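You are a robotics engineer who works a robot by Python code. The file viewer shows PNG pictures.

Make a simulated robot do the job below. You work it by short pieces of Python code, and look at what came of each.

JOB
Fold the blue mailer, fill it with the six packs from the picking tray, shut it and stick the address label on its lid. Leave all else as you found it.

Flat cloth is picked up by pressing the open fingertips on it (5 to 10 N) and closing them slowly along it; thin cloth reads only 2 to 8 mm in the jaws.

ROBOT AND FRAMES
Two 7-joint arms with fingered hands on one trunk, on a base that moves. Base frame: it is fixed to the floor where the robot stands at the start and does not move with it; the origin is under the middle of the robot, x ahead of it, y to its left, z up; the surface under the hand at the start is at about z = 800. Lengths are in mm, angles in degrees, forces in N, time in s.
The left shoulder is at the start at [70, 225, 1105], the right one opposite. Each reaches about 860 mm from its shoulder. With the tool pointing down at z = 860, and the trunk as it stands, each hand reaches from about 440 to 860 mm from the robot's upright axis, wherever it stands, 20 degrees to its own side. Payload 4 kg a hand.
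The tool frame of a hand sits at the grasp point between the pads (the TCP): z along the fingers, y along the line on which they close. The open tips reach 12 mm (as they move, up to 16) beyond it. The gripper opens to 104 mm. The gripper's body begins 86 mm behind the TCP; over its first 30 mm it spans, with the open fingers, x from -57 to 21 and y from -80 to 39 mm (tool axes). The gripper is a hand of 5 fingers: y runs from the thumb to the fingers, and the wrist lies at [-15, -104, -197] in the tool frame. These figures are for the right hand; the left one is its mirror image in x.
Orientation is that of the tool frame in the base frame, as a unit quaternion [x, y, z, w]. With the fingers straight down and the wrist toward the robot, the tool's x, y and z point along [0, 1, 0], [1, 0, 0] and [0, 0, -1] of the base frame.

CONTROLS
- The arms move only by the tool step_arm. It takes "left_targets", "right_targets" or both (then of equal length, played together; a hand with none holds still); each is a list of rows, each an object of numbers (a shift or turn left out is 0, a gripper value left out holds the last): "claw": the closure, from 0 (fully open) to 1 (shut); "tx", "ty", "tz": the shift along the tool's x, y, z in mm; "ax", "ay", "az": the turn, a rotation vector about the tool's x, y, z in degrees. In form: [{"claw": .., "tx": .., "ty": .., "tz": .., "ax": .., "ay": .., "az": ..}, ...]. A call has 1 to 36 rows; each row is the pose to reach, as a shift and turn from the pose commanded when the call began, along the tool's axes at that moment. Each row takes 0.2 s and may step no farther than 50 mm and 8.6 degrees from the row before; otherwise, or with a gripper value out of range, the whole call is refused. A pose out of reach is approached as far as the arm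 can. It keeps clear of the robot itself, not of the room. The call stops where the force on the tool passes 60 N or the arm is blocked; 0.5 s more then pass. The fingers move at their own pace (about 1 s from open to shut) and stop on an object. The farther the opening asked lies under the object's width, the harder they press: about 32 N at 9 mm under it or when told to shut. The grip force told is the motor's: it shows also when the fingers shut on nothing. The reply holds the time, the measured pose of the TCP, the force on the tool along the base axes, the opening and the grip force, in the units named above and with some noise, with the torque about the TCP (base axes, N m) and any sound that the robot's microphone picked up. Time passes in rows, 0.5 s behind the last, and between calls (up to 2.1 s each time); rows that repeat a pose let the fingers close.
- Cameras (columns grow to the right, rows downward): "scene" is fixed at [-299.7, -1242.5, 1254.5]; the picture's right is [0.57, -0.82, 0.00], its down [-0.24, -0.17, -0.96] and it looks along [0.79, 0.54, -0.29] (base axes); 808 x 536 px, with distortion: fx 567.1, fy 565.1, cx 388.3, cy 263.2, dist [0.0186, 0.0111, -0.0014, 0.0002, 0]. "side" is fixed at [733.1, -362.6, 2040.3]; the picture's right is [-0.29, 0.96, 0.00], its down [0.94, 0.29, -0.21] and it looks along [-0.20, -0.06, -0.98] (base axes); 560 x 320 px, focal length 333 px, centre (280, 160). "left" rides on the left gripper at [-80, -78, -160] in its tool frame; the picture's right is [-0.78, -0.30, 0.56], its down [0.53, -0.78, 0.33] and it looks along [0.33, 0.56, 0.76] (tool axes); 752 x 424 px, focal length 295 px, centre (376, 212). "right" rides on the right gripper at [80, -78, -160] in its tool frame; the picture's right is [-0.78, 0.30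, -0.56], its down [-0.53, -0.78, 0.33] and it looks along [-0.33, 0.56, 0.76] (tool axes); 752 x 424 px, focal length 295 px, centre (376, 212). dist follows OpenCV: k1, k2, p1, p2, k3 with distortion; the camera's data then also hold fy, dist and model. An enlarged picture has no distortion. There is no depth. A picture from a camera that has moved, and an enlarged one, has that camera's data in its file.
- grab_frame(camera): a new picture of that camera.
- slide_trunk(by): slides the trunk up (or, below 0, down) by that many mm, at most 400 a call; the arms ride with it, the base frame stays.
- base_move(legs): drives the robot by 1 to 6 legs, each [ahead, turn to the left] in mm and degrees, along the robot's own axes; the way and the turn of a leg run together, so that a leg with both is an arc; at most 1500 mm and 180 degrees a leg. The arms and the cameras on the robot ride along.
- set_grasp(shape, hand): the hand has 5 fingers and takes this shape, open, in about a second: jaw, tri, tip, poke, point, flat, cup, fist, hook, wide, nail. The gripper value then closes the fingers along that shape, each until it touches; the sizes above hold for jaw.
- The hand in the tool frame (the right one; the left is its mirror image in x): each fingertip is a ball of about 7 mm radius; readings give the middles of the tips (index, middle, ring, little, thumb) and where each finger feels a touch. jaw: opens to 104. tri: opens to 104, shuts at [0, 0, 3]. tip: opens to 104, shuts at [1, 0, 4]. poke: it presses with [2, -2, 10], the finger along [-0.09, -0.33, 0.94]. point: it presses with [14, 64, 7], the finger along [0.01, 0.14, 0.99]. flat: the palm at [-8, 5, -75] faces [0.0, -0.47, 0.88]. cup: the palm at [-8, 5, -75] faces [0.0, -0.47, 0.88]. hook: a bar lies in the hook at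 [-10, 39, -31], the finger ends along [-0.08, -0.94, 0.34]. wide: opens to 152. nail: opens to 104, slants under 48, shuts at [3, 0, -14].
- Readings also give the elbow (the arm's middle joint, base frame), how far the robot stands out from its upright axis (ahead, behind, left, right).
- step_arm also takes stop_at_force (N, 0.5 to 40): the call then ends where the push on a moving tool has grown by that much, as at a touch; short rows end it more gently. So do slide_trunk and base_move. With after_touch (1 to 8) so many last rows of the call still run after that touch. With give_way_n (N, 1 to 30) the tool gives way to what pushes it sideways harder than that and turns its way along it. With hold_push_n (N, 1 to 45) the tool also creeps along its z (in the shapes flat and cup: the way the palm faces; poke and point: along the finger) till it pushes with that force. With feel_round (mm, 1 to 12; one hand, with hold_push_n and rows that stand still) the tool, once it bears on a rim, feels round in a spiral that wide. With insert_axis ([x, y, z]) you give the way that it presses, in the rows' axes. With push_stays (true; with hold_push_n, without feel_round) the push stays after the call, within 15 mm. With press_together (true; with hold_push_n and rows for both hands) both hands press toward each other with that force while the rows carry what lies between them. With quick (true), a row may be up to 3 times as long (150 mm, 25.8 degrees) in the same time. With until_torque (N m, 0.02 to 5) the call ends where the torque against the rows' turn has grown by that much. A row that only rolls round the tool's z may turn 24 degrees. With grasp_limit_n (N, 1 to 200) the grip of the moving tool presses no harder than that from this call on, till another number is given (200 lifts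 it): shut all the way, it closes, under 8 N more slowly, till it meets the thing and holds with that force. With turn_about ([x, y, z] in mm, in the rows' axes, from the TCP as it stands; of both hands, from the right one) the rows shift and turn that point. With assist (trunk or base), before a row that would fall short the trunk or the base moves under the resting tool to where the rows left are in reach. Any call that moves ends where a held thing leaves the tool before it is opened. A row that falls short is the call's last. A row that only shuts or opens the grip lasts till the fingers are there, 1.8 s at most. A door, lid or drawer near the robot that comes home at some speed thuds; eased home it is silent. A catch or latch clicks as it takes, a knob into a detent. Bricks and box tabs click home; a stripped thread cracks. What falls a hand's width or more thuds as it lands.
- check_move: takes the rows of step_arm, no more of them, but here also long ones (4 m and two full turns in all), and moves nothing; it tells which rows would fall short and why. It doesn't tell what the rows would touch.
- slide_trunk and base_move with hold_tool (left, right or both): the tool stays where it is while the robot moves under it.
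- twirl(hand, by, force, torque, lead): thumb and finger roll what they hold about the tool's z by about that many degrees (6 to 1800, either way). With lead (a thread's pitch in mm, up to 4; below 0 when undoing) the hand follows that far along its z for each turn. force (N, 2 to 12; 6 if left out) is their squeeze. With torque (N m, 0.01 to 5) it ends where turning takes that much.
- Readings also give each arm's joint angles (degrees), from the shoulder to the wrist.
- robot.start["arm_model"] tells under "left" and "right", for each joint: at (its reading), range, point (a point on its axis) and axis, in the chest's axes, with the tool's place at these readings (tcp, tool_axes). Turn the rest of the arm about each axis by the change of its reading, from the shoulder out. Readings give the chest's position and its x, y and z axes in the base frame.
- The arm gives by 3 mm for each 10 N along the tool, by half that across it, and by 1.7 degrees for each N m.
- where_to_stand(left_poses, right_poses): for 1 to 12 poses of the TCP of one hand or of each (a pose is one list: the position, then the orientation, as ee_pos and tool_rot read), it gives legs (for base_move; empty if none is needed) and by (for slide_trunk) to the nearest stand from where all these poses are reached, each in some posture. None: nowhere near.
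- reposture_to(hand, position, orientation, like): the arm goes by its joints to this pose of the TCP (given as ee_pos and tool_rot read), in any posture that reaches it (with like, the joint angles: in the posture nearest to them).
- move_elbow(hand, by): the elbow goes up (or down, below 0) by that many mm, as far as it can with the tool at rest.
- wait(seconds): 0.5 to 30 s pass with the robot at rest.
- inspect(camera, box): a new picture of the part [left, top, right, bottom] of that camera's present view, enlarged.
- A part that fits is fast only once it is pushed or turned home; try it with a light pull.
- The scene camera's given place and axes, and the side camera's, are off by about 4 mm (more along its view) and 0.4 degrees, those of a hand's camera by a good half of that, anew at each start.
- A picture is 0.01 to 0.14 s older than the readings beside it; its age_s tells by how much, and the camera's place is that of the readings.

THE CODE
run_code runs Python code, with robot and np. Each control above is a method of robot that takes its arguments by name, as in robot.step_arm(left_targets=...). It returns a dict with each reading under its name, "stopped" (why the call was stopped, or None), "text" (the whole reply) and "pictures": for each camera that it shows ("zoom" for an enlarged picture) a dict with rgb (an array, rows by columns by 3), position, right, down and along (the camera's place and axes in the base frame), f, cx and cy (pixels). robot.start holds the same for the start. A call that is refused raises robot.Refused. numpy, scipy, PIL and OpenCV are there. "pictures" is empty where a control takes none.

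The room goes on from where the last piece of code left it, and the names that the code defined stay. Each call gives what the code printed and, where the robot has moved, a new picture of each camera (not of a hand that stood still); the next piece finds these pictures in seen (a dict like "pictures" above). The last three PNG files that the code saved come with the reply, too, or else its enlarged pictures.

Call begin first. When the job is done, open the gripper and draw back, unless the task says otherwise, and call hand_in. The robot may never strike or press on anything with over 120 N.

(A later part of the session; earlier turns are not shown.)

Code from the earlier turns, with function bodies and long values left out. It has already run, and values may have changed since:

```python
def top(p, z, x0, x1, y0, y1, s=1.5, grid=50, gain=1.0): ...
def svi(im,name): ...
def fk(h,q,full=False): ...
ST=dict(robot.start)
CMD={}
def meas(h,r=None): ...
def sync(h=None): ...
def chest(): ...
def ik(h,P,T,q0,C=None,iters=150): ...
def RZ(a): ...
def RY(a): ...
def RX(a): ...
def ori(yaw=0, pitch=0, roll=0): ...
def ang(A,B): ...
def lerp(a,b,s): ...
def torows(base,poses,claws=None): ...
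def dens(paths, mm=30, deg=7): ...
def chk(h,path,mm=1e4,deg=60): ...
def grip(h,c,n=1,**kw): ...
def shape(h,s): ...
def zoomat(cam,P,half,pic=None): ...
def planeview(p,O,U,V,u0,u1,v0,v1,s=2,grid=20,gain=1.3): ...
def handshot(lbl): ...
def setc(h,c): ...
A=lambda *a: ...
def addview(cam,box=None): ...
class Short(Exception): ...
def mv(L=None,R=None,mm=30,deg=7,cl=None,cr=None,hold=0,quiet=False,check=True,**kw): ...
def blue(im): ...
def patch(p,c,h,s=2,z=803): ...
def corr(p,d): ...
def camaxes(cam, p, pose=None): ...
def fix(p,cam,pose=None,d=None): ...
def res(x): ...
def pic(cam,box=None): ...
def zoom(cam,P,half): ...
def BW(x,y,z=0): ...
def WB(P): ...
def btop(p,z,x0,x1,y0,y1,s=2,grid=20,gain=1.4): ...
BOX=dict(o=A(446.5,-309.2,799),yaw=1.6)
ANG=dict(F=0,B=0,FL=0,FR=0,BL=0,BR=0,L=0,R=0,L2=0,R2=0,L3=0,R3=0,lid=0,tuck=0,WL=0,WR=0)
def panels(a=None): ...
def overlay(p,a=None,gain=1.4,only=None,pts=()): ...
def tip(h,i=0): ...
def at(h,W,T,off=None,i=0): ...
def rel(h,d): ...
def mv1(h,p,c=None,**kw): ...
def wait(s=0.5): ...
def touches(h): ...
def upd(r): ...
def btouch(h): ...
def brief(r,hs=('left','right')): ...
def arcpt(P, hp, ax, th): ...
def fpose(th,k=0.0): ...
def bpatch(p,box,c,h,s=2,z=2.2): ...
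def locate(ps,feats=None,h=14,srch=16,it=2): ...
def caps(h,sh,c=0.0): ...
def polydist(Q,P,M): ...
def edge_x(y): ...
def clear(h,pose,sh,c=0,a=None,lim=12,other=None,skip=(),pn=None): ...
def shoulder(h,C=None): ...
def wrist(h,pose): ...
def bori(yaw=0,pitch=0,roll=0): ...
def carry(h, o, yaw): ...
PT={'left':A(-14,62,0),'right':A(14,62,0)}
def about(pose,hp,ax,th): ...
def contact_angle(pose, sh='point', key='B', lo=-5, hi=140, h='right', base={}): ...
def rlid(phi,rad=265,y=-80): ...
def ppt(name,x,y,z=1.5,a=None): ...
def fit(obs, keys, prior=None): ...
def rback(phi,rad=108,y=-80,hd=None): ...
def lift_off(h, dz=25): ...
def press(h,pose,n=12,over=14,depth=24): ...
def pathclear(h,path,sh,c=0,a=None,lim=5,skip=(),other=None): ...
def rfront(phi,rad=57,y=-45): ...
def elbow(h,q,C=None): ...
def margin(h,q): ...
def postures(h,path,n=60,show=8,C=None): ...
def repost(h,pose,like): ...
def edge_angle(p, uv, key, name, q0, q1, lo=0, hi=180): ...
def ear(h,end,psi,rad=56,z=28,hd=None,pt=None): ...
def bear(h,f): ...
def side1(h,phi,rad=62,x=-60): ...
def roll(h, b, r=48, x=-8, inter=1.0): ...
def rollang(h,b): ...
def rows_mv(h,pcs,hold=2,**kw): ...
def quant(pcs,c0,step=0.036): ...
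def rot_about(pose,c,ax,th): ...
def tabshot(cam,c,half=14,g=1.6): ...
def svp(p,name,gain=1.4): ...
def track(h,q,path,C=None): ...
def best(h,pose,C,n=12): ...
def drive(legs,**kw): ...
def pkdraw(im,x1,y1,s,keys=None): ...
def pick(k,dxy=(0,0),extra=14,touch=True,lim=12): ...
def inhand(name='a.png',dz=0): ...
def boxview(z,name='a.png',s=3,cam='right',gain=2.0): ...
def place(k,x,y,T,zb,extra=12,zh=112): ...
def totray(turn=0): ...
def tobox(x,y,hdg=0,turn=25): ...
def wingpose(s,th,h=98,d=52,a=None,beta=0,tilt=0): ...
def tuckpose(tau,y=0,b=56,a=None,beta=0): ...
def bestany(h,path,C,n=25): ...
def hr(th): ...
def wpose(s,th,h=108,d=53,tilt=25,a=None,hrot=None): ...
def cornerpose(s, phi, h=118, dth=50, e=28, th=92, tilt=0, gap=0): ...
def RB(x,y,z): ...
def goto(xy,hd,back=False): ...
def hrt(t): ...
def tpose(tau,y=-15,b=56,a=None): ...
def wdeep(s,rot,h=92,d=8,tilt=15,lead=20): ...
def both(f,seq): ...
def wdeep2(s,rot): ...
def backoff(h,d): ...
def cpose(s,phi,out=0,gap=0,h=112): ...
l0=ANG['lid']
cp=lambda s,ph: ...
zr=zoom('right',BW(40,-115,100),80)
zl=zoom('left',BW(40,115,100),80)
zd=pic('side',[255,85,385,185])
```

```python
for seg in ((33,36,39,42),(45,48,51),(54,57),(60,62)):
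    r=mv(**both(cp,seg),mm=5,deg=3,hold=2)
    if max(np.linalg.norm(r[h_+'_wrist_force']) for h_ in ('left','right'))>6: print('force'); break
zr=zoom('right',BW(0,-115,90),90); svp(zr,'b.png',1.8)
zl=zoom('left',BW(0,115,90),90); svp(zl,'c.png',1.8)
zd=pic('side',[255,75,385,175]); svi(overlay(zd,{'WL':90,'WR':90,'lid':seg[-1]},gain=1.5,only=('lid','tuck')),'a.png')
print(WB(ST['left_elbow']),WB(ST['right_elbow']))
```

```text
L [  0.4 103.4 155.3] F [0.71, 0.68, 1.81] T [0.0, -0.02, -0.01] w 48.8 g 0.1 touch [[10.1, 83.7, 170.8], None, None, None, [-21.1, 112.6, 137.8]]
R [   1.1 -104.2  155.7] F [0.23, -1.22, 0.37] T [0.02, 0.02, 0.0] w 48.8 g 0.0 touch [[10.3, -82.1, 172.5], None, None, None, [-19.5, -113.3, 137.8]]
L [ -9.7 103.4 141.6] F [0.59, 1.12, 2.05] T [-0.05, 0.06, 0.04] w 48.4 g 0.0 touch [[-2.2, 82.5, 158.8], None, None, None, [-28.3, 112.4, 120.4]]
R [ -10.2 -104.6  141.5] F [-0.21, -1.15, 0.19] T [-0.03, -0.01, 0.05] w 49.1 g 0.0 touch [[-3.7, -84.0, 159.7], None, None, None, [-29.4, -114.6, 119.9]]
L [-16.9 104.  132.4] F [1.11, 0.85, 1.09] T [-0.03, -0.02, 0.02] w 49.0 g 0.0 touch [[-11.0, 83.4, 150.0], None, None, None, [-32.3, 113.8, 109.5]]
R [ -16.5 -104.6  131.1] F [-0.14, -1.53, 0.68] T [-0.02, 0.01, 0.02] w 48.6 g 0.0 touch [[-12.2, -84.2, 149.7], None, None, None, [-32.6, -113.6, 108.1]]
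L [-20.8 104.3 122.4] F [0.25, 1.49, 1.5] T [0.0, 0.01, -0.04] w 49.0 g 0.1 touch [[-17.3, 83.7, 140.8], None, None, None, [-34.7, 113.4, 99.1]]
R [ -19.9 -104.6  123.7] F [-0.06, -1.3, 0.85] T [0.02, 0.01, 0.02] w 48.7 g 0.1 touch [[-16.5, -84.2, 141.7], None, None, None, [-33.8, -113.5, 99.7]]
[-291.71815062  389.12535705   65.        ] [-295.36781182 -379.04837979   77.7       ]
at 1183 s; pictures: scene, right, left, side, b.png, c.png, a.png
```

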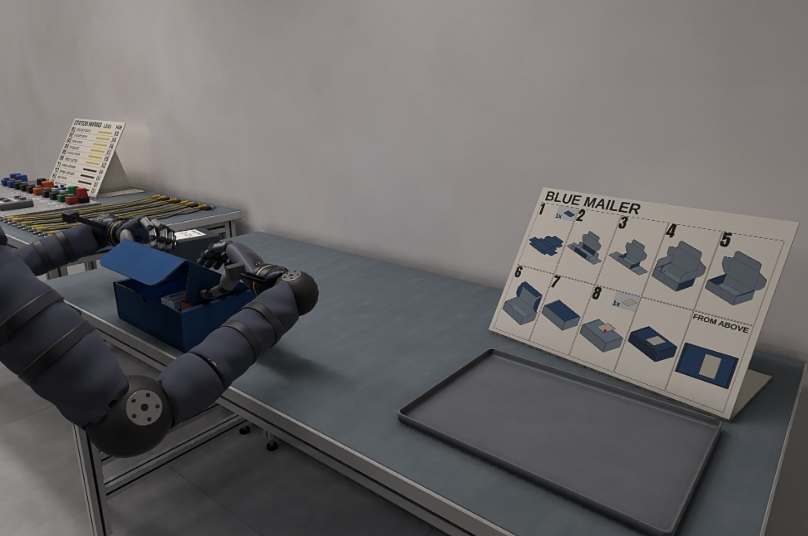

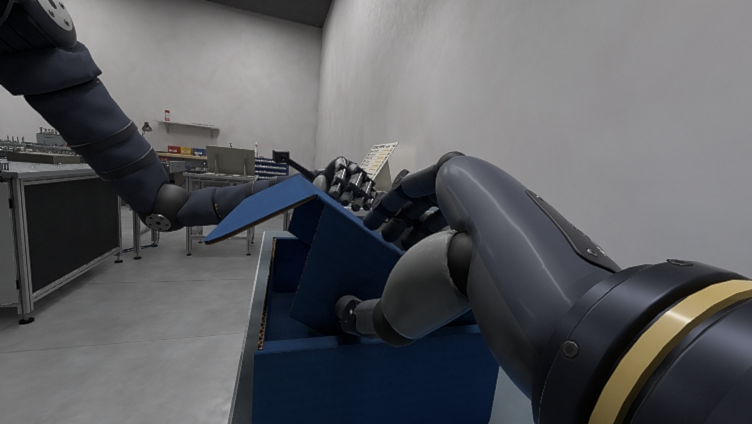

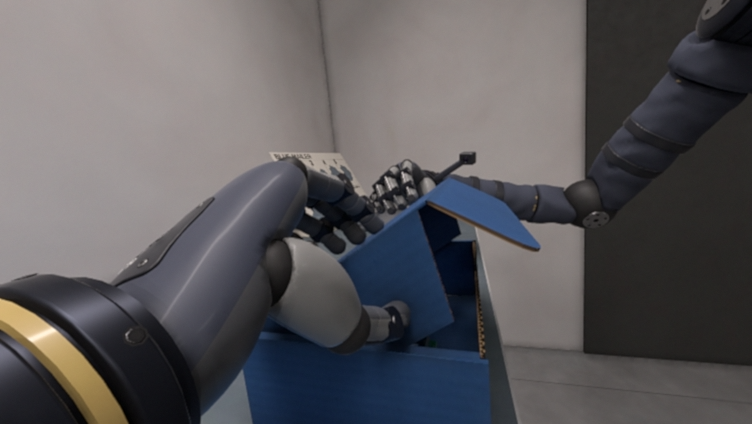

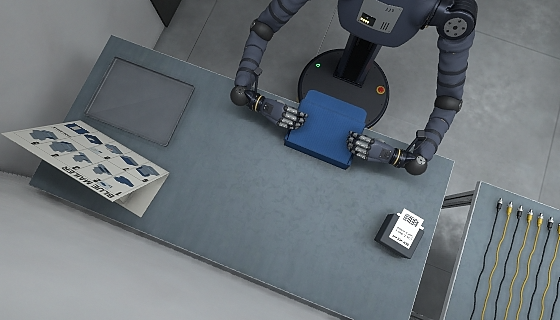

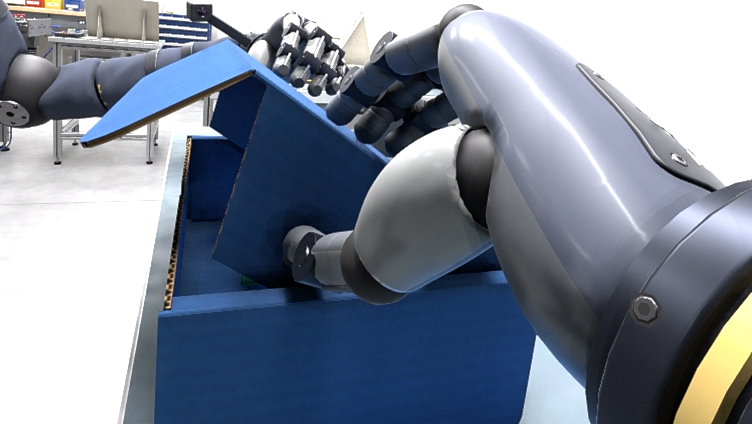

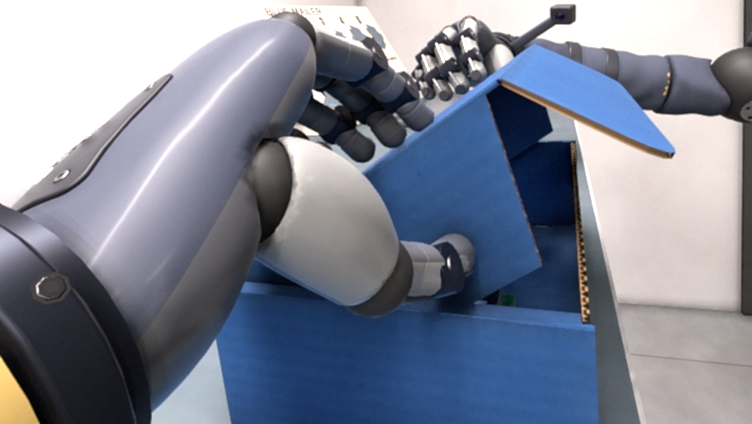

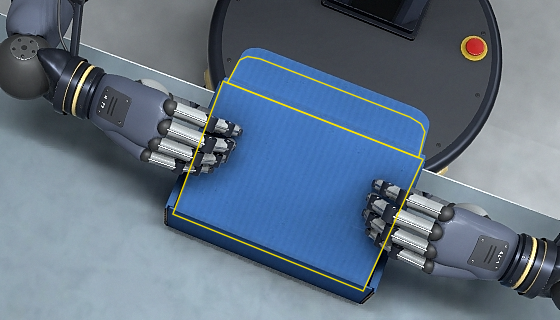

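```python
mv(R=[cpose(-1,62,0,1),cpose(-1,62,12,8)],mm=2,hold=2)
mv(R=[cpose(-1,62,60,25),(cpose(-1,62,90,25)[0]+A(0,0,25),cpose(-1,62)[1])],mm=10,hold=2)
brief(ST,['left'])
ANG.update(lid=61,WL=90,WR=90)
zr=zoom('right',BW(-20,-115,110),130); svi(overlay(zr,gain=1.8,only=('lid','tuck','WR','F','R')),'a.png')
zl=zoom('left',BW(-70,115,110),90); svi(overlay(zl,gain=1.8,only=('lid','tuck','F')),'b.png')
zs=pic('scene',[80,220,290,360]); svi(overlay(zs,gain=1.8,only=('lid','tuck','F','R')),'c.png')
```

```text
R [ -17.1 -122.4  129.3] F [-0.16, 0.18, 0.03] T [-0.02, 0.01, 0.0] w 48.4 g 0.0 touch None
R [  -7.8 -199.6  170.5] F [-0.21, -0.24, 0.01] T [-0.01, -0.01, -0.02] w 48.4 g 0.1 touch None
L [-20.6 104.5 122.5] F [0.39, 0.56, 1.17] T [0.01, 0.01, -0.01] w 49.0 g 0.1 touch [[-17.0, 83.7, 140.8], None, None, None, [-34.4, 113.8, 98.5]]
at 1188 s; pictures: scene, right, side, a.png, b.png, c.png
```

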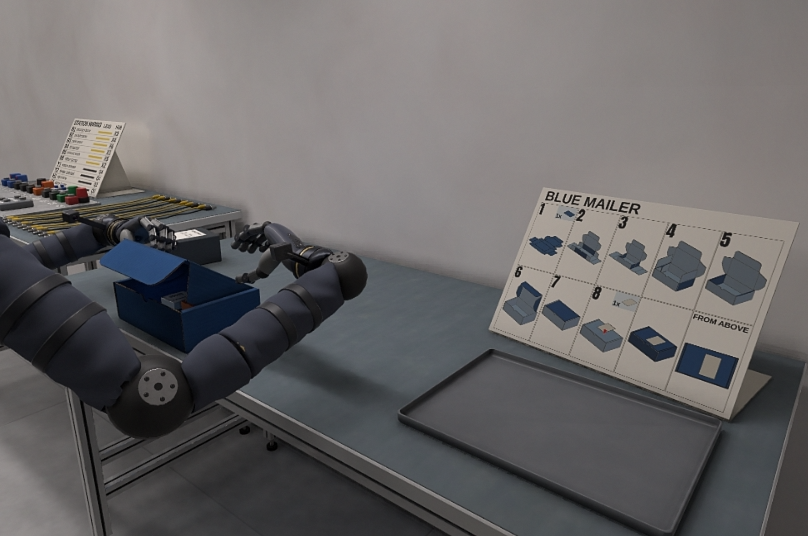

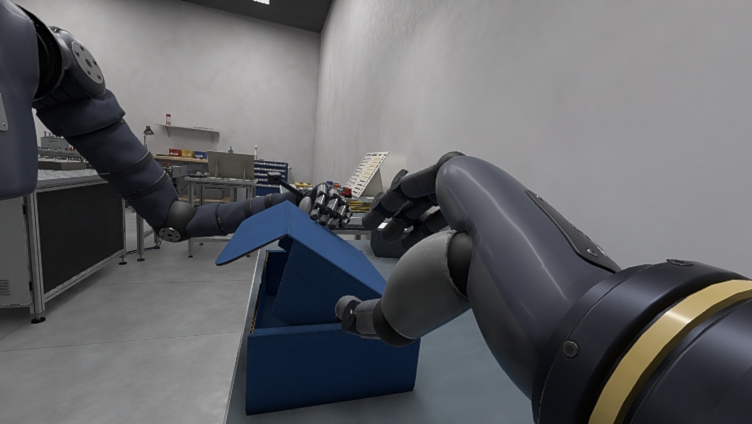

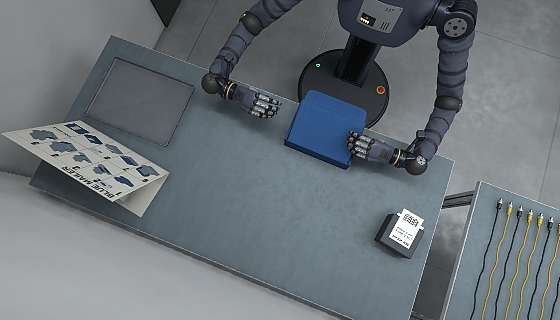

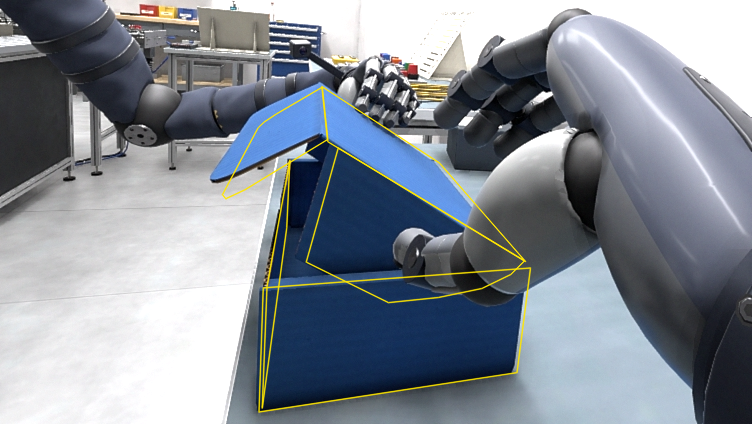

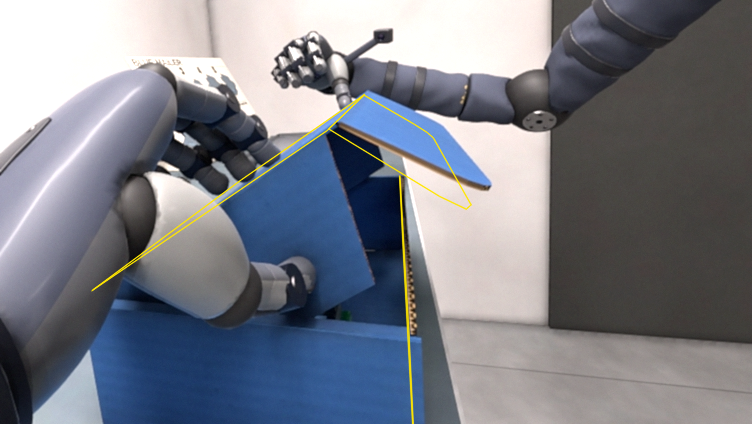

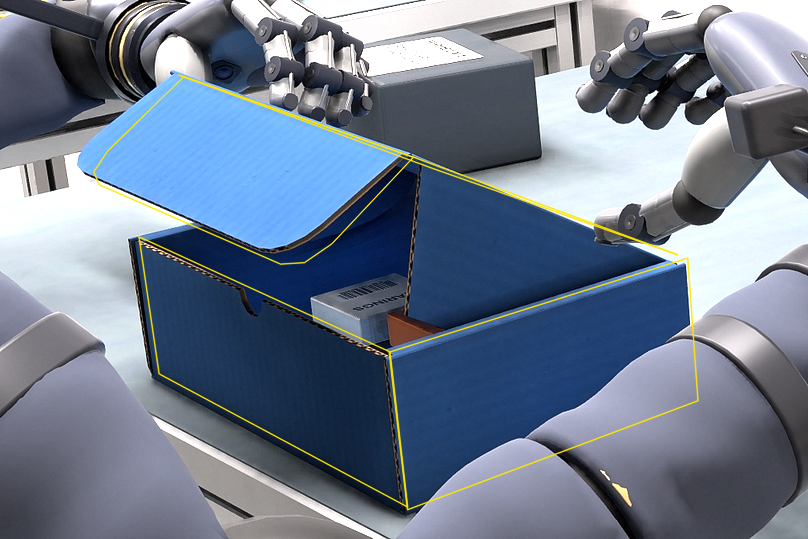

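```python
obs=[(zs,'F',(-159,123,1.5),(139,240)),(zs,'F',(-159,-123,1.5),(386,356)),(zs,'base',(-83,-127,0),(406,511)),(zs,'R',(83,-204,0),(686,264)),(zs,'lid',(319,-115,1.5),(410,156)),(zs,'lid',(319,115,1.5),(172,73)),(zs,'tuck',(390,-90,1.5),(272,250)),
(zr,'F',(-159,-123,1.5),(263,290)),(zr,'base',(-83,-127,0),(257,412)),(zr,'base',(83,-127,0),(514,372)),(zr,'lid',(319,-115,1.5),(325,137)),(zr,'tuck',(390,-90,1.5),(212,181)),(zl,'lid',(319,115,1.5),(337,122)),(zl,'tuck',(390,90,1.5),(490,187)),(zl,'F',(-159,123,1.5),(414,335))]
fit(obs,['x','y','yaw','lid','B','tuck','F'])
svi(overlay(zs,gain=1.8,only=('lid','tuck','F','R')),'c.png'); svi(overlay(zr,gain=1.8,only=('lid','tuck','WR','F','R')),'a.png')
def fpose(ph,tau,b=46,e=22,y=0,gf=0,gt=0):
    pn=panels({'lid':ph,'tuck':tau})
    F=(pn['lid'][1]@np.r_[319-e,y,-7.3-gf,1])[:3]; Th=(pn['tuck'][1]@np.r_[319+b,y,-7.3-gt,1])[:3]
    yy=(F-Th)/np.linalg.norm(F-Th); x=RZ(BOX['yaw'])[:,1]; T=np.c_[x,yy,np.cross(x,yy)]
    return ((F+Th)/2-T@A(0,0,3.5),T), float(1-(np.linalg.norm(F-Th)-13.3)/104)
def tiptuck(ph,tau): return WB((panels({'lid':ph,'tuck':tau})['tuck'][1]@np.r_[390,0,0,1])[:3]).round(1)
for ph,tau in ((60,57),(60,80),(60,100),(62,104),(64,104),(66,104),(70,104),(66,100),(90,90)):
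    (P,T),c=fpose(ph,tau); print(ph,tau,WB(P).round(),round(np.degrees(np.arctan2(T[2,1],np.hypot(T[0,1],T[1,1])))),round(c,2),'tip outer',tiptuck(ph,tau),clear('right',(P,T),'jaw',c,a={'lid':ph,'tuck':tau},lim=8))
print('front wall inner top',WB((panels()['F'][1]@np.r_[-159,0,3,1])[:3]))
```

```text
{'x': 351.2, 'y': -306.0, 'yaw': -5.4, 'lid': 58.2, 'B': 89.6, 'tuck': 61.4, 'F': 90.0} res mm [3.6 2.  1.  3.1 1.4 1.1 3.3 2.6 1.7 1.5 0.8 0.4 1.7 0.9 1.4]
60 57 [-67.   0. 155.] 8 0.46 tip outer [-120.1    0.   129.5] {'ring/lid': 3, 'index/lid': 0, 'middle/lid': 0, 'thumb/tuck': 1}
60 80 [-64.  -0. 147.] 23 0.5 tip outer [-103.1   -0.   106.9] {'ring/lid': 2, 'index/lid': 0, 'middle/lid': 0, 'thumb/tuck': 1}
60 100 [-59.  -0. 141.] 37 0.55 tip outer [-82.1   0.   94. ] {'ring/lid': 2, 'little/lid': 7, 'index/lid': 0, 'middle/lid': 0, 'thumb/tuck': 1}
62 104 [-59.  -0. 135.] 42 0.56 tip outer [-77.8   0.   86.7] {'ring/lid': 2, 'little/lid': 6, 'index/lid': 0, 'middle/lid': 0, 'thumb/tuck': 1, 'little/tuck': 7}
64 104 [-61.   0. 130.] 44 0.56 tip outer [-78.    0.   81.1] {'ring/lid': 2, 'little/lid': 6, 'index/lid': 0, 'middle/lid': 0, 'thumb/tuck': 1, 'little/tuck': 7}
66 104 [-63.  -0. 125.] 46 0.56 tip outer [-78.   -0.   75.5] {'ring/lid': 2, 'little/lid': 6, 'index/lid': 0, 'middle/lid': 0, 'thumb/tuck': 1, 'little/tuck': 7}
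70 104 [-66.   0. 115.] 50 0.56 tip outer [-77.3   0.   64.4] {'thumb/F': 2, 'ring/lid': 2, 'little/lid': 6, 'index/lid': 0, 'middle/lid': 0, 'thumb/tuck': 1, 'little/tuck': 7}
66 100 [-64.  -0. 126.] 43 0.55 tip outer [-82.8   0.   76.7] {'ring/lid': 2, 'little/lid': 7, 'index/lid': 0, 'middle/lid': 0, 'thumb/tuck': 1}
90 90 [-75.   0.  63.] 60 0.52 tip outer [-80.    0.    9.1] {'thumb/F': -3, 'ring/lid': 2, 'index/lid': 0, 'middle/lid': 0, 'thumb/tuck': 1}
front wall inner top [-8.00356152e+01  2.09023754e-14  7.90006811e+01]
at 1188 s; pictures: c.png, a.png
```

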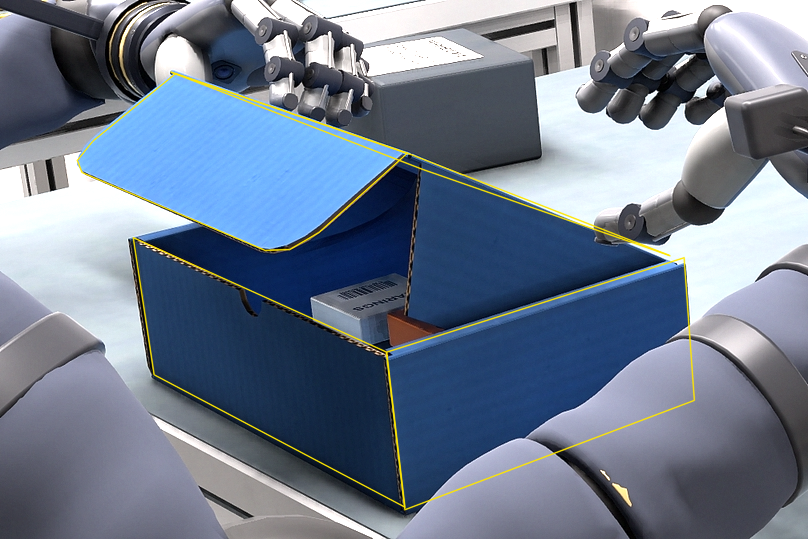

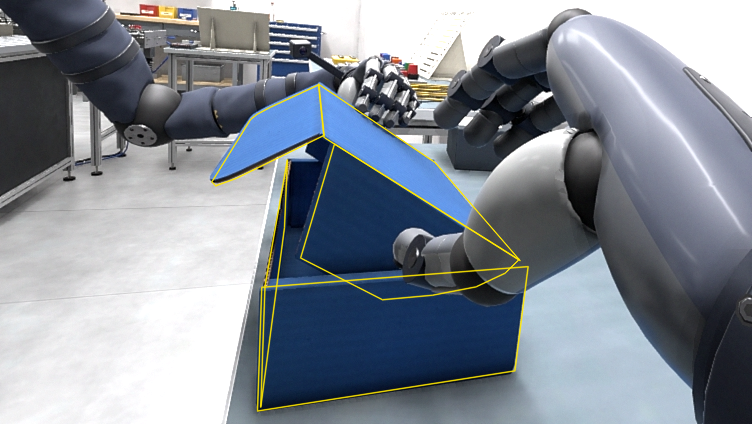

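```python
(g0,c0_)=fpose(58.2,61.4,e=25,gf=4,gt=5)
pre=(g0[0]-g0[1]@A(0,0,45),g0[1])
path=[(BW(0,-200,215),lerp(CMD['right'],pre,0.25)[1]),(BW(-20,-130,235),lerp(CMD['right'],pre,0.6)[1]),(BW(-55,-40,220),lerp(CMD['right'],pre,0.9)[1]),pre]
later=[g0]+[fpose(ph,t,e=25)[0] for ph,t in ((58,80),(59,104),(68,104))]
q=np.array(ST['right_joint angles'])
print(track('right',q,[CMD['right']]+path),track('right',q,[CMD['right']]+path+later))
print(pathclear('right',[CMD['right']]+path+later,'jaw',0.45,lim=15,other=(CMD['left'],'jaw',0.53),skip=('lid','tuck')),pathclear('right',[CMD['right']]+path,'jaw',0.45,lim=15))
mv(R=path,mm=18,deg=6,cr=c0_,hold=2)
print(ST['right_joint angles'],WB(ST['right_elbow']).round()); chk('right',later)
```

```text
(0.0, array([  83.73132393,   18.63798543,  -72.33563478,  130.16654664,
         50.57430763, -115.        ,   93.51840981])) (-99, array([  59.08564228,   18.68762291, -102.67962289,  134.47533716,
        -30.81906407, -115.        ,   87.77187129]))
{'thumb/F': 5} {}
R [-68.9  -1.2 207.3] F [-0.38, 0.15, 0.05] T [-0.01, 0.0, 0.03] w 60.5 g 0.1 touch None
[83.5, 18.8, -72.9, 130.5, 50.0, -114.8, 93.8] [-108. -304.  306.]
every row is in reach
right fingertips at the last pose, as now bent (base frame): [[318.0, -298.0, 944.0], [316.0, -315.0, 944.0], [312.0, -331.0, 948.0], [303.0, -345.0, 957.0], [263.0, -299.0, 890.0]]
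at 1193 s; pictures: scene, right, side
```

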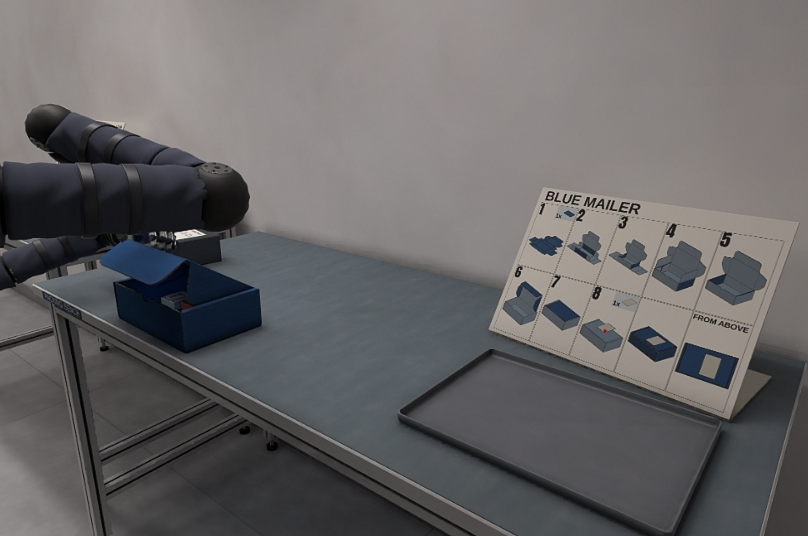

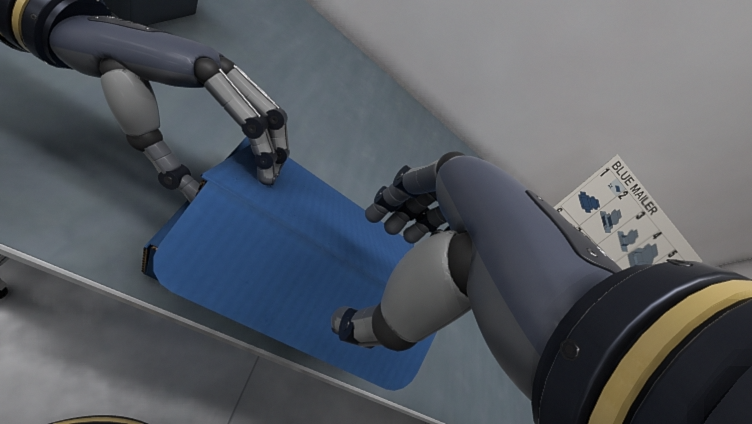

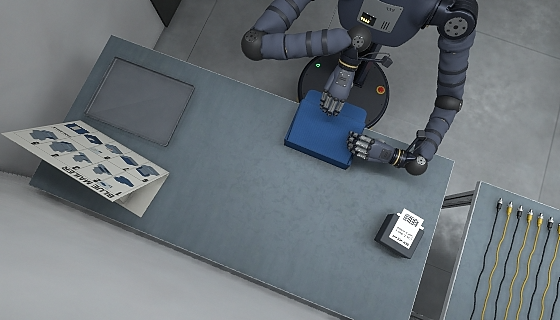

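```python
cl0=CMD['left']; cr0=CMD['right']
r=drive([[-95,0]],hold_tool='both'); brief(r)
r=upd(robot.slide_trunk(by=35,hold_tool='both')); sync('left'); sync('right'); brief(r)
print(ST['right_joint angles'],ST['left_joint angles'],ST['chest position'])
print(track('right',np.array(ST['right_joint angles']),[CMD['right']]+later))
# left hand as a back stop: index behind the back wall
for hdg,pt in ((-60,0),(-90,0),(-45,-15),(-30,0)):
    T=bori(hdg,pt); ps=at('left',BW(83+7.5+3,15,66),T,PT['left'])
    print(hdg,pt,best('left',ps,None,6),clear('left',ps,'point',0,lim=12,other=(fpose(58,80,e=25)[0],'jaw',0.5)))
```

```text
[-231.5, -225.4, -6.9] None None
L [-18.1 102.  123.4] F [-0.7, 1.6, 1.0] T [-0.01, 0.05, 0.0] w 49.5 g 0.1 touch [[-14.4, 82.0, 141.4], None, None, None, [-32.0, 111.3, 99.3]]
R [-67.9  -2.7 206.1] F [-0.3, -0.1, 0.3] T [0.01, 0.0, -0.01] w 60.5 g 0.1 touch None
L [-18.1 102.3 122.9] F [1.0, 0.7, 1.2] T [0.0, 0.02, 0.02] w 48.9 g 0.1 touch [[-14.8, 81.7, 141.3], None, None, None, [-31.3, 111.1, 99.3]]
R [-66.6  -1.9 204.9] F [0.6, -0.8, 0.3] T [-0.03, 0.02, -0.03] w 60.5 g 0.1 touch None
[81.2, 22.2, -76.6, 115.0, 42.9, -99.2, 81.4] [37.6, 20.5, -18.0, 61.1, 118.6, -82.6, -55.8] [-227.8, -229.8, 1168.4]
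(14.758555910367164, array([  68.57697553,   21.43769196, -106.46094309,  119.05132746,
        -20.19851556, -100.24144409,  101.85358998]))
-60 0 (48.90409998383973, array([ 75.75167205,  25.90409998, -83.59466732,  66.16668955,
        92.60741964, -50.2917232 , -24.28410919])) {'thumb/B': 7, 'index/B': -1, 'middle/B': 8, 'thumb/lid': -1, 'index/lid': -1, 'middle/lid': 6}
-90 0 (5.173310155033478, array([ 78.89600427,  -1.20530938, -60.35561557,   7.17331016,
        96.4070341 , -78.47941003, -87.43996971])) {'thumb/B': 7, 'index/B': 3, 'thumb/lid': 7, 'index/lid': 3}
-45 -15 (41.83126265795967, array([ 81.69965288,  18.83126266, -87.71454027,  63.930988  ,
        82.42175096, -64.19112655,   1.76876129])) {'index/B': 0, 'thumb/lid': 5, 'index/lid': 0, 'cam/other index': 17}
-30 0 (51.340660579278016, array([ 79.03051157,  28.34066058, -92.14987002,  85.1674928 ,
        58.71117707, -50.71803041,  38.42116128])) {'ring/B': 10, 'index/B': -4, 'middle/B': 6, 'ring/lid': -4, 'thumb/lid': -10, 'little/lid': 2, 'index/lid': -4, 'middle/lid': -9, 'cam/other palm': -14}
at 1197 s; pictures: scene, side
```

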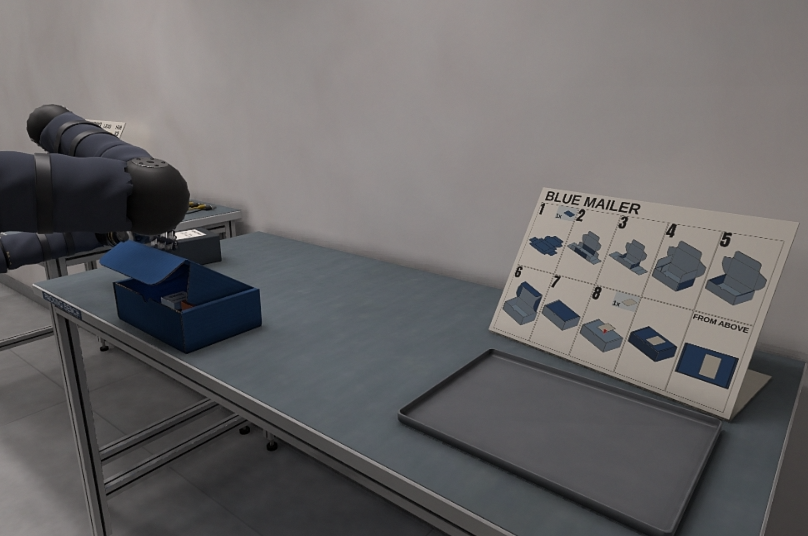

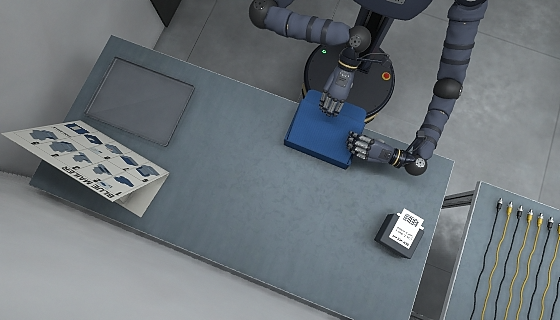

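```python
g1,c1_=fpose(58.2,61.4,e=25,gf=3,gt=4)
r=mv(R=g1,mm=5,cr=c1_,hold=2,stop_at_force=2.5)
g2,c2_=fpose(58.2,61.4,e=25,gf=-0.5,gt=2)
r=mv(R=g2,mm=1.5,hold=3)
P,T=CMD['left']; Rb=RZ(BOX['yaw']); nl=panels()['lid'][1][:3,:3]@A(0,0,-1)
mv(L=[(P+Rb@A(0,7,0)+nl,T),(P+Rb@A(0,18,0)+8*nl,T)],mm=2,hold=2)
mv(L=[(P+Rb@A(10,60,30),T),(P+Rb@A(30,100,70),T)],mm=10,hold=1)
brief(ST,['right'])
for hdg,pt in ((-60,-10),(-70,-10),(-75,0),(-70,-20)):
    T=bori(hdg,pt); ps=at('left',BW(83+7.5+4,10,64),T,PT['left'])
    print(hdg,pt,best('left',ps,None,6)[0],clear('left',ps,'point',0,lim=14,other=(fpose(58,70,e=25)[0],'jaw',0.5)))
```

```text
R [-64.6  -0.9 160.8] F [-0.17, -0.33, -0.27] T [0.02, -0.01, -0.03] w 60.5 g 0.0 touch None
R [-6.44e+01  1.00e-01  1.60e+02] F [0.25, -0.12, 0.1] T [0.01, -0.04, -0.01] w 60.5 g 0.1 touch None
L [-13.6 120.6 130.7] F [0.1, 0.33, -0.29] T [-0.01, -0.03, 0.01] w 48.8 g 0.1 touch None
L [ 12.9 202.3 194.2] F [0.3, -0.3, -0.3] T [-0.02, 0.01, -0.02] w 48.8 g 0.0 touch None
R [-64.4  -0.2 160. ] F [-0.8, -0.1, 0.6] T [0.0, 0.0, -0.03] w 60.4 g 0.1 touch None
-60 -10 41.83633661492388 {'thumb/B': 8, 'index/B': 1, 'thumb/lid': 3, 'index/lid': 1, 'cam/other palm': 38}
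-70 -10 37.99599908553427 {'thumb/B': 8, 'index/B': 2, 'thumb/lid': 5, 'index/lid': 2}
-75 0 41.04559639217726 {'thumb/B': 3, 'index/B': 2, 'thumb/lid': 1, 'index/lid': 2}
-70 -20 29.61166123707035 {'thumb/B': 12, 'index/B': 3, 'thumb/lid': 10, 'index/lid': 3}
at 1206 s; pictures: scene, right, left, side
```

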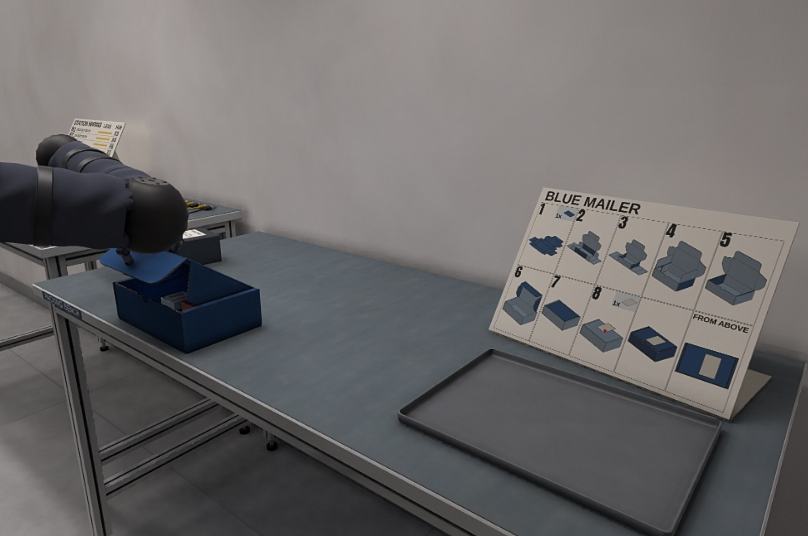

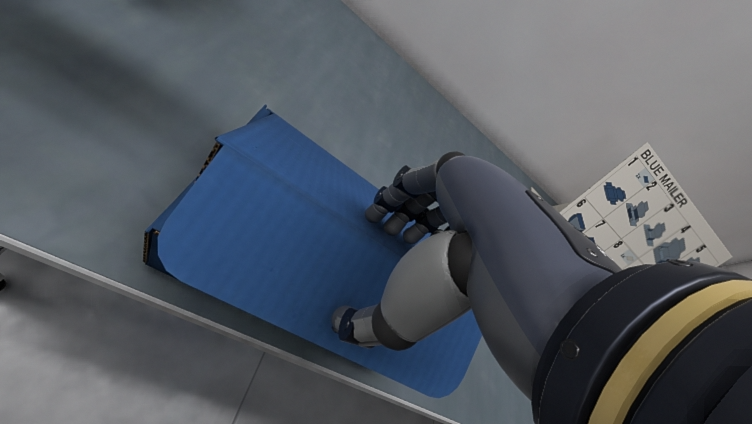

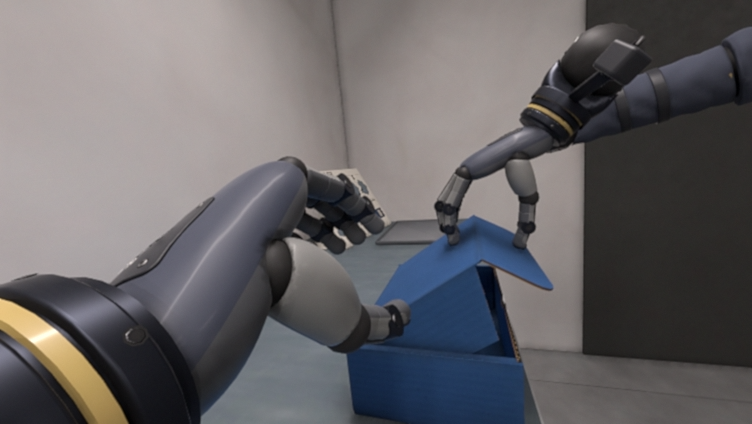

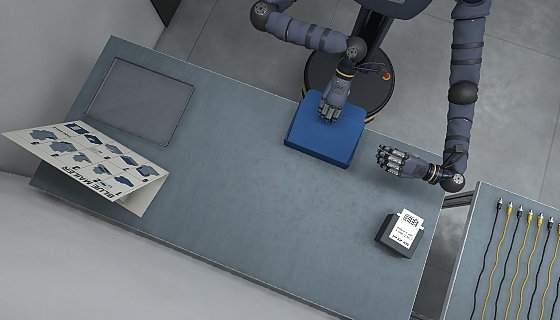

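```python
shape('left','point'); setc('left',0)
T=bori(-70,-20); ps=at('left',BW(94.5,5,64),T,PT['left'])
path=[(BW(70,170,190),lerp(CMD['left'],ps,0.6)[1]),(ps[0]+RZ(BOX['yaw'])@A(15,0,60),T)]
print(track('left',np.array(ST['left_joint angles']),[CMD['left']]+path+[ps]),pathclear('left',[CMD['left']]+path,'point',0,lim=20,other=(CMD['right'],'jaw',0.45)))
mv(L=path,mm=15,deg=6,hold=2)
r=mv(L=[(ps[0]+RZ(BOX['yaw'])@A(8,0,5),T)],mm=5,hold=1,stop_at_force=2)
r=mv(L=ps,mm=1.5,hold=2,stop_at_force=1.5)
print(WB(tip('left',0)))
```

```text
(20.418602244411787, array([ 74.6413585 ,   3.16718977, -59.2895674 ,  36.94018841,
        68.06541348, -81.46773524, -40.75072809])) {}
L [103.1  64.6 144.9] F [0.58, -0.16, -0.12] T [-0.05, 0.0, 0.0] w 0.0 g 0.0 touch None
L [96.4 65.  90.2] F [-0.3, -0.1, 0.6] T [0.01, 0.01, 0.03] w 0.0 g 0.1 touch None
L [87.5 63.9 84.2] F [0.08, -0.46, -0.06] T [0.01, -0.02, -0.01] w 0.0 g 0.0 touch None
[94.4615804   3.35885713 62.7488954 ]
at 1218 s; pictures: scene, left, side
```

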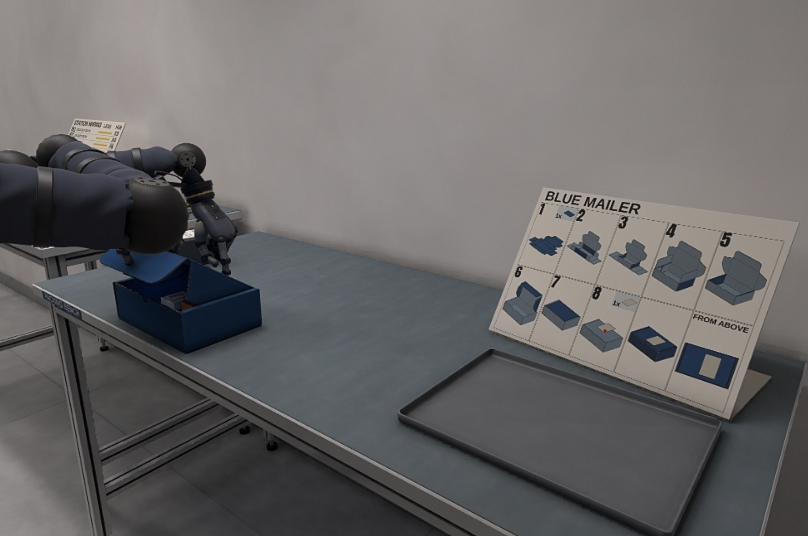

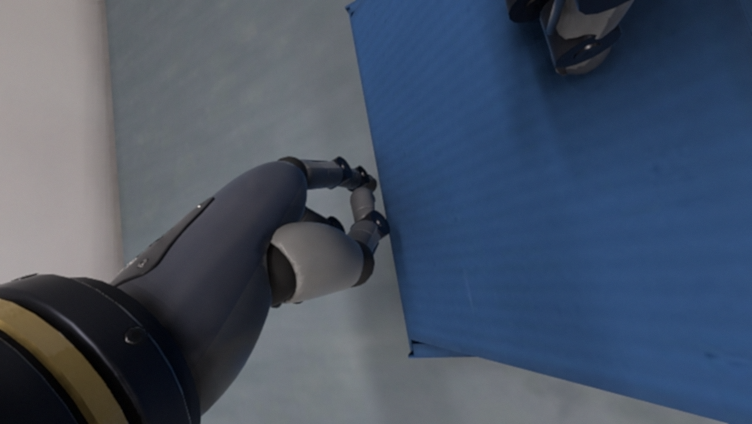

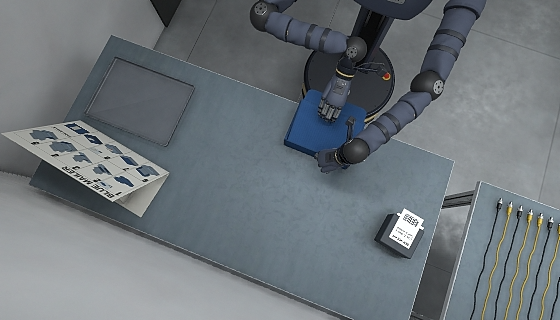

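```python
from scipy.optimize import brentq
def fp(ph,tau,b=46,gf=0.5,gt=0,c=None):
    c=c1_ if c is None else c
    e=brentq(lambda e: fpose(ph,tau,b,e,0,gf,gt)[1]-c,5,80)
    return fpose(ph,tau,b,e,0,gf,gt)[0]
for seg in ((63,66,69,72),(75,78,81),(84,87,90)):
    r=mv(R=[fp(58.2,t) for t in seg],mm=3,deg=3,hold=2); brief(r,['left'])
zs=pic('scene',[80,220,290,360]); svi(overlay(zs,{'tuck':90},gain=1.8,only=('lid','tuck','F','R')),'a.png')
svi(overlay(pic('right'),{'tuck':90},gain=1.8,only=('lid','tuck','F')),'b.png')
```

```text
R [-58.5  -0.8 152.4] F [-0.76, 0.05, 1.69] T [0.03, 0.03, 0.03] w 62.8 g 7.3 touch [[-25.4, 5.2, 150.1], None, None, None, [-91.4, -1.9, 137.2]]
L [87.3 63.9 84.5] F [0.13, -0.32, 0.05] T [0.01, -0.01, 0.02] w 0.0 g 0.0 touch None
R [-55.5  -0.6 148.1] F [-1.82, 0.21, 2.11] T [0.02, 0.06, -0.02] w 52.4 g 0.7 touch [None, None, None, None, [-84.6, -0.2, 131.6]]
L [87.2 63.9 84.6] F [0.04, -0.03, -0.55] T [-0.01, -0.01, 0.01] w 0.0 g 0.1 touch None
R [-55.8  -0.3 147.1] F [-0.3, -0.1, 0.9] T [0.04, 0.05, 0.01] w 63.0 g 0.0 touch [None, None, None, None, [-89.7, 0.1, 129.6]]
  t 1221.8 stopped: stopped in row 3 (right hand): the held thing left the tool; the commanded  | 
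  off right [-5.3  0.2  3.5] 2.0
Traceback (most recent call last):
  File "code168", line 7, in <module>
    r=mv(R=[fp(58.2,t) for t in seg],mm=3,deg=3,hold=2); brief(r,['left'])
Short: stopped: stopped in row 3 (right hand): the held thing left the tool; the commanded pose is now the measured one
at 1222 s; pictures: scene, right, side
```

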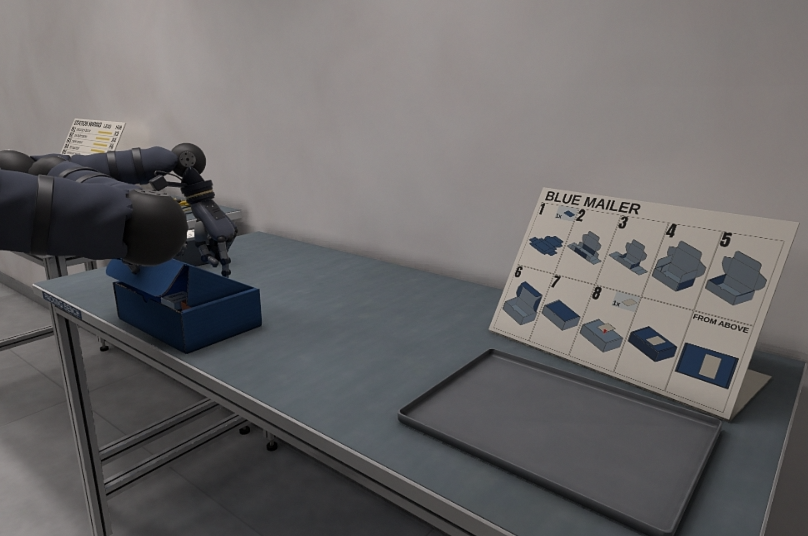

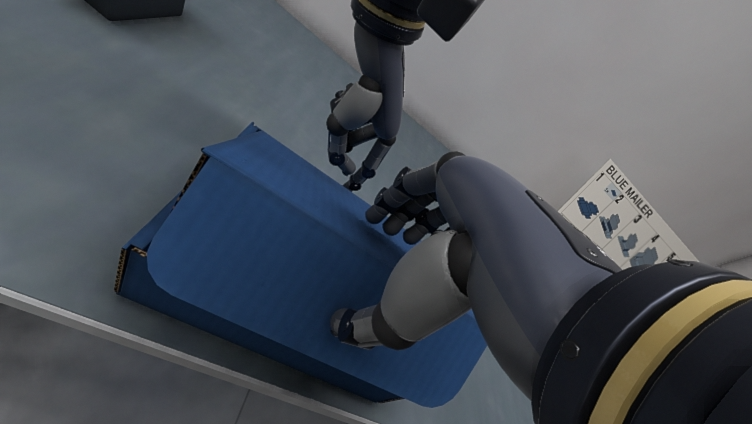

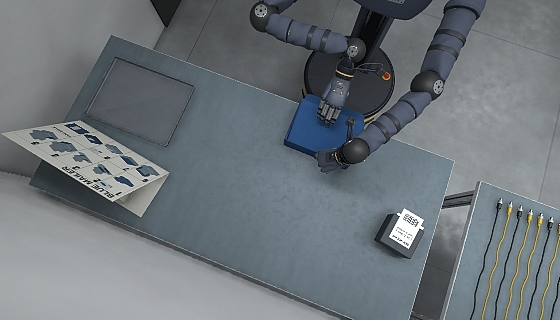

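```python
def fq(ph,tau,b=50,gf=7): return fp(ph,tau,b,gf)
zs=pic('scene',[80,220,290,360]); svi(overlay(zs,{'tuck':78},gain=1.8,only=('lid','tuck','F','R')),'c.png')
mv(R=fp(58.2,78,46,7),mm=2,deg=2,cr=c1_,hold=2)
for seg in ((81,84,87),(90,93,96),(99,102,105)):
    r=mv(R=[fq(58.2,t,b=48) for t in seg],mm=3,deg=3,hold=2); brief(r,['left'])
zs=pic('scene',[80,220,290,360]); svi(overlay(zs,{'tuck':105},gain=1.8,only=('lid','tuck','F','R')),'a.png')
svi(overlay(pic('right'),{'tuck':105},gain=1.8,only=('lid','tuck','F')),'b.png')
```

```text
R [-57.1   1.2 154.9] F [-1.96, 0.1, 1.1] T [0.05, 0.08, -0.02] w 61.1 g 0.0 touch [None, None, None, None, [-88.0, 1.0, 133.5]]
R [-56.8   0.9 151.2] F [-2.28, 0.44, 1.92] T [0.04, 0.11, -0.02] w 60.7 g 0.0 touch [None, None, None, None, [-85.5, 0.5, 127.5]]
L [87.1 63.9 84.7] F [0.21, -0.23, 0.34] T [-0.03, -0.02, 0.01] w 0.0 g 0.1 touch None
R [-51.    1.6 145.3] F [-2.11, 0.5, 1.25] T [0.02, 0.07, 0.01] w 60.5 g 0.1 touch [None, None, None, None, [-77.7, 1.4, 120.3]]
L [87.3 63.9 84.6] F [0.11, -0.55, 0.46] T [0.04, -0.03, 0.0] w 0.0 g 0.1 touch [[88.0, 3.3, 63.6], None, None, None, None]
R [-46.   -0.  142.7] F [-2.96, 0.7, 1.36] T [0.05, 0.09, 0.0] w 61.8 g 0.0 touch [None, None, None, None, [-73.9, 0.4, 119.1]]
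L [87.5 63.3 85.6] F [0.77, -0.52, 0.4] T [-0.05, -0.02, 0.03] w 0.0 g 0.1 touch [[87.9, 2.5, 65.0], None, None, None, None]
at 1227 s; pictures: scene, right, side, c.png, a.png, b.png
```

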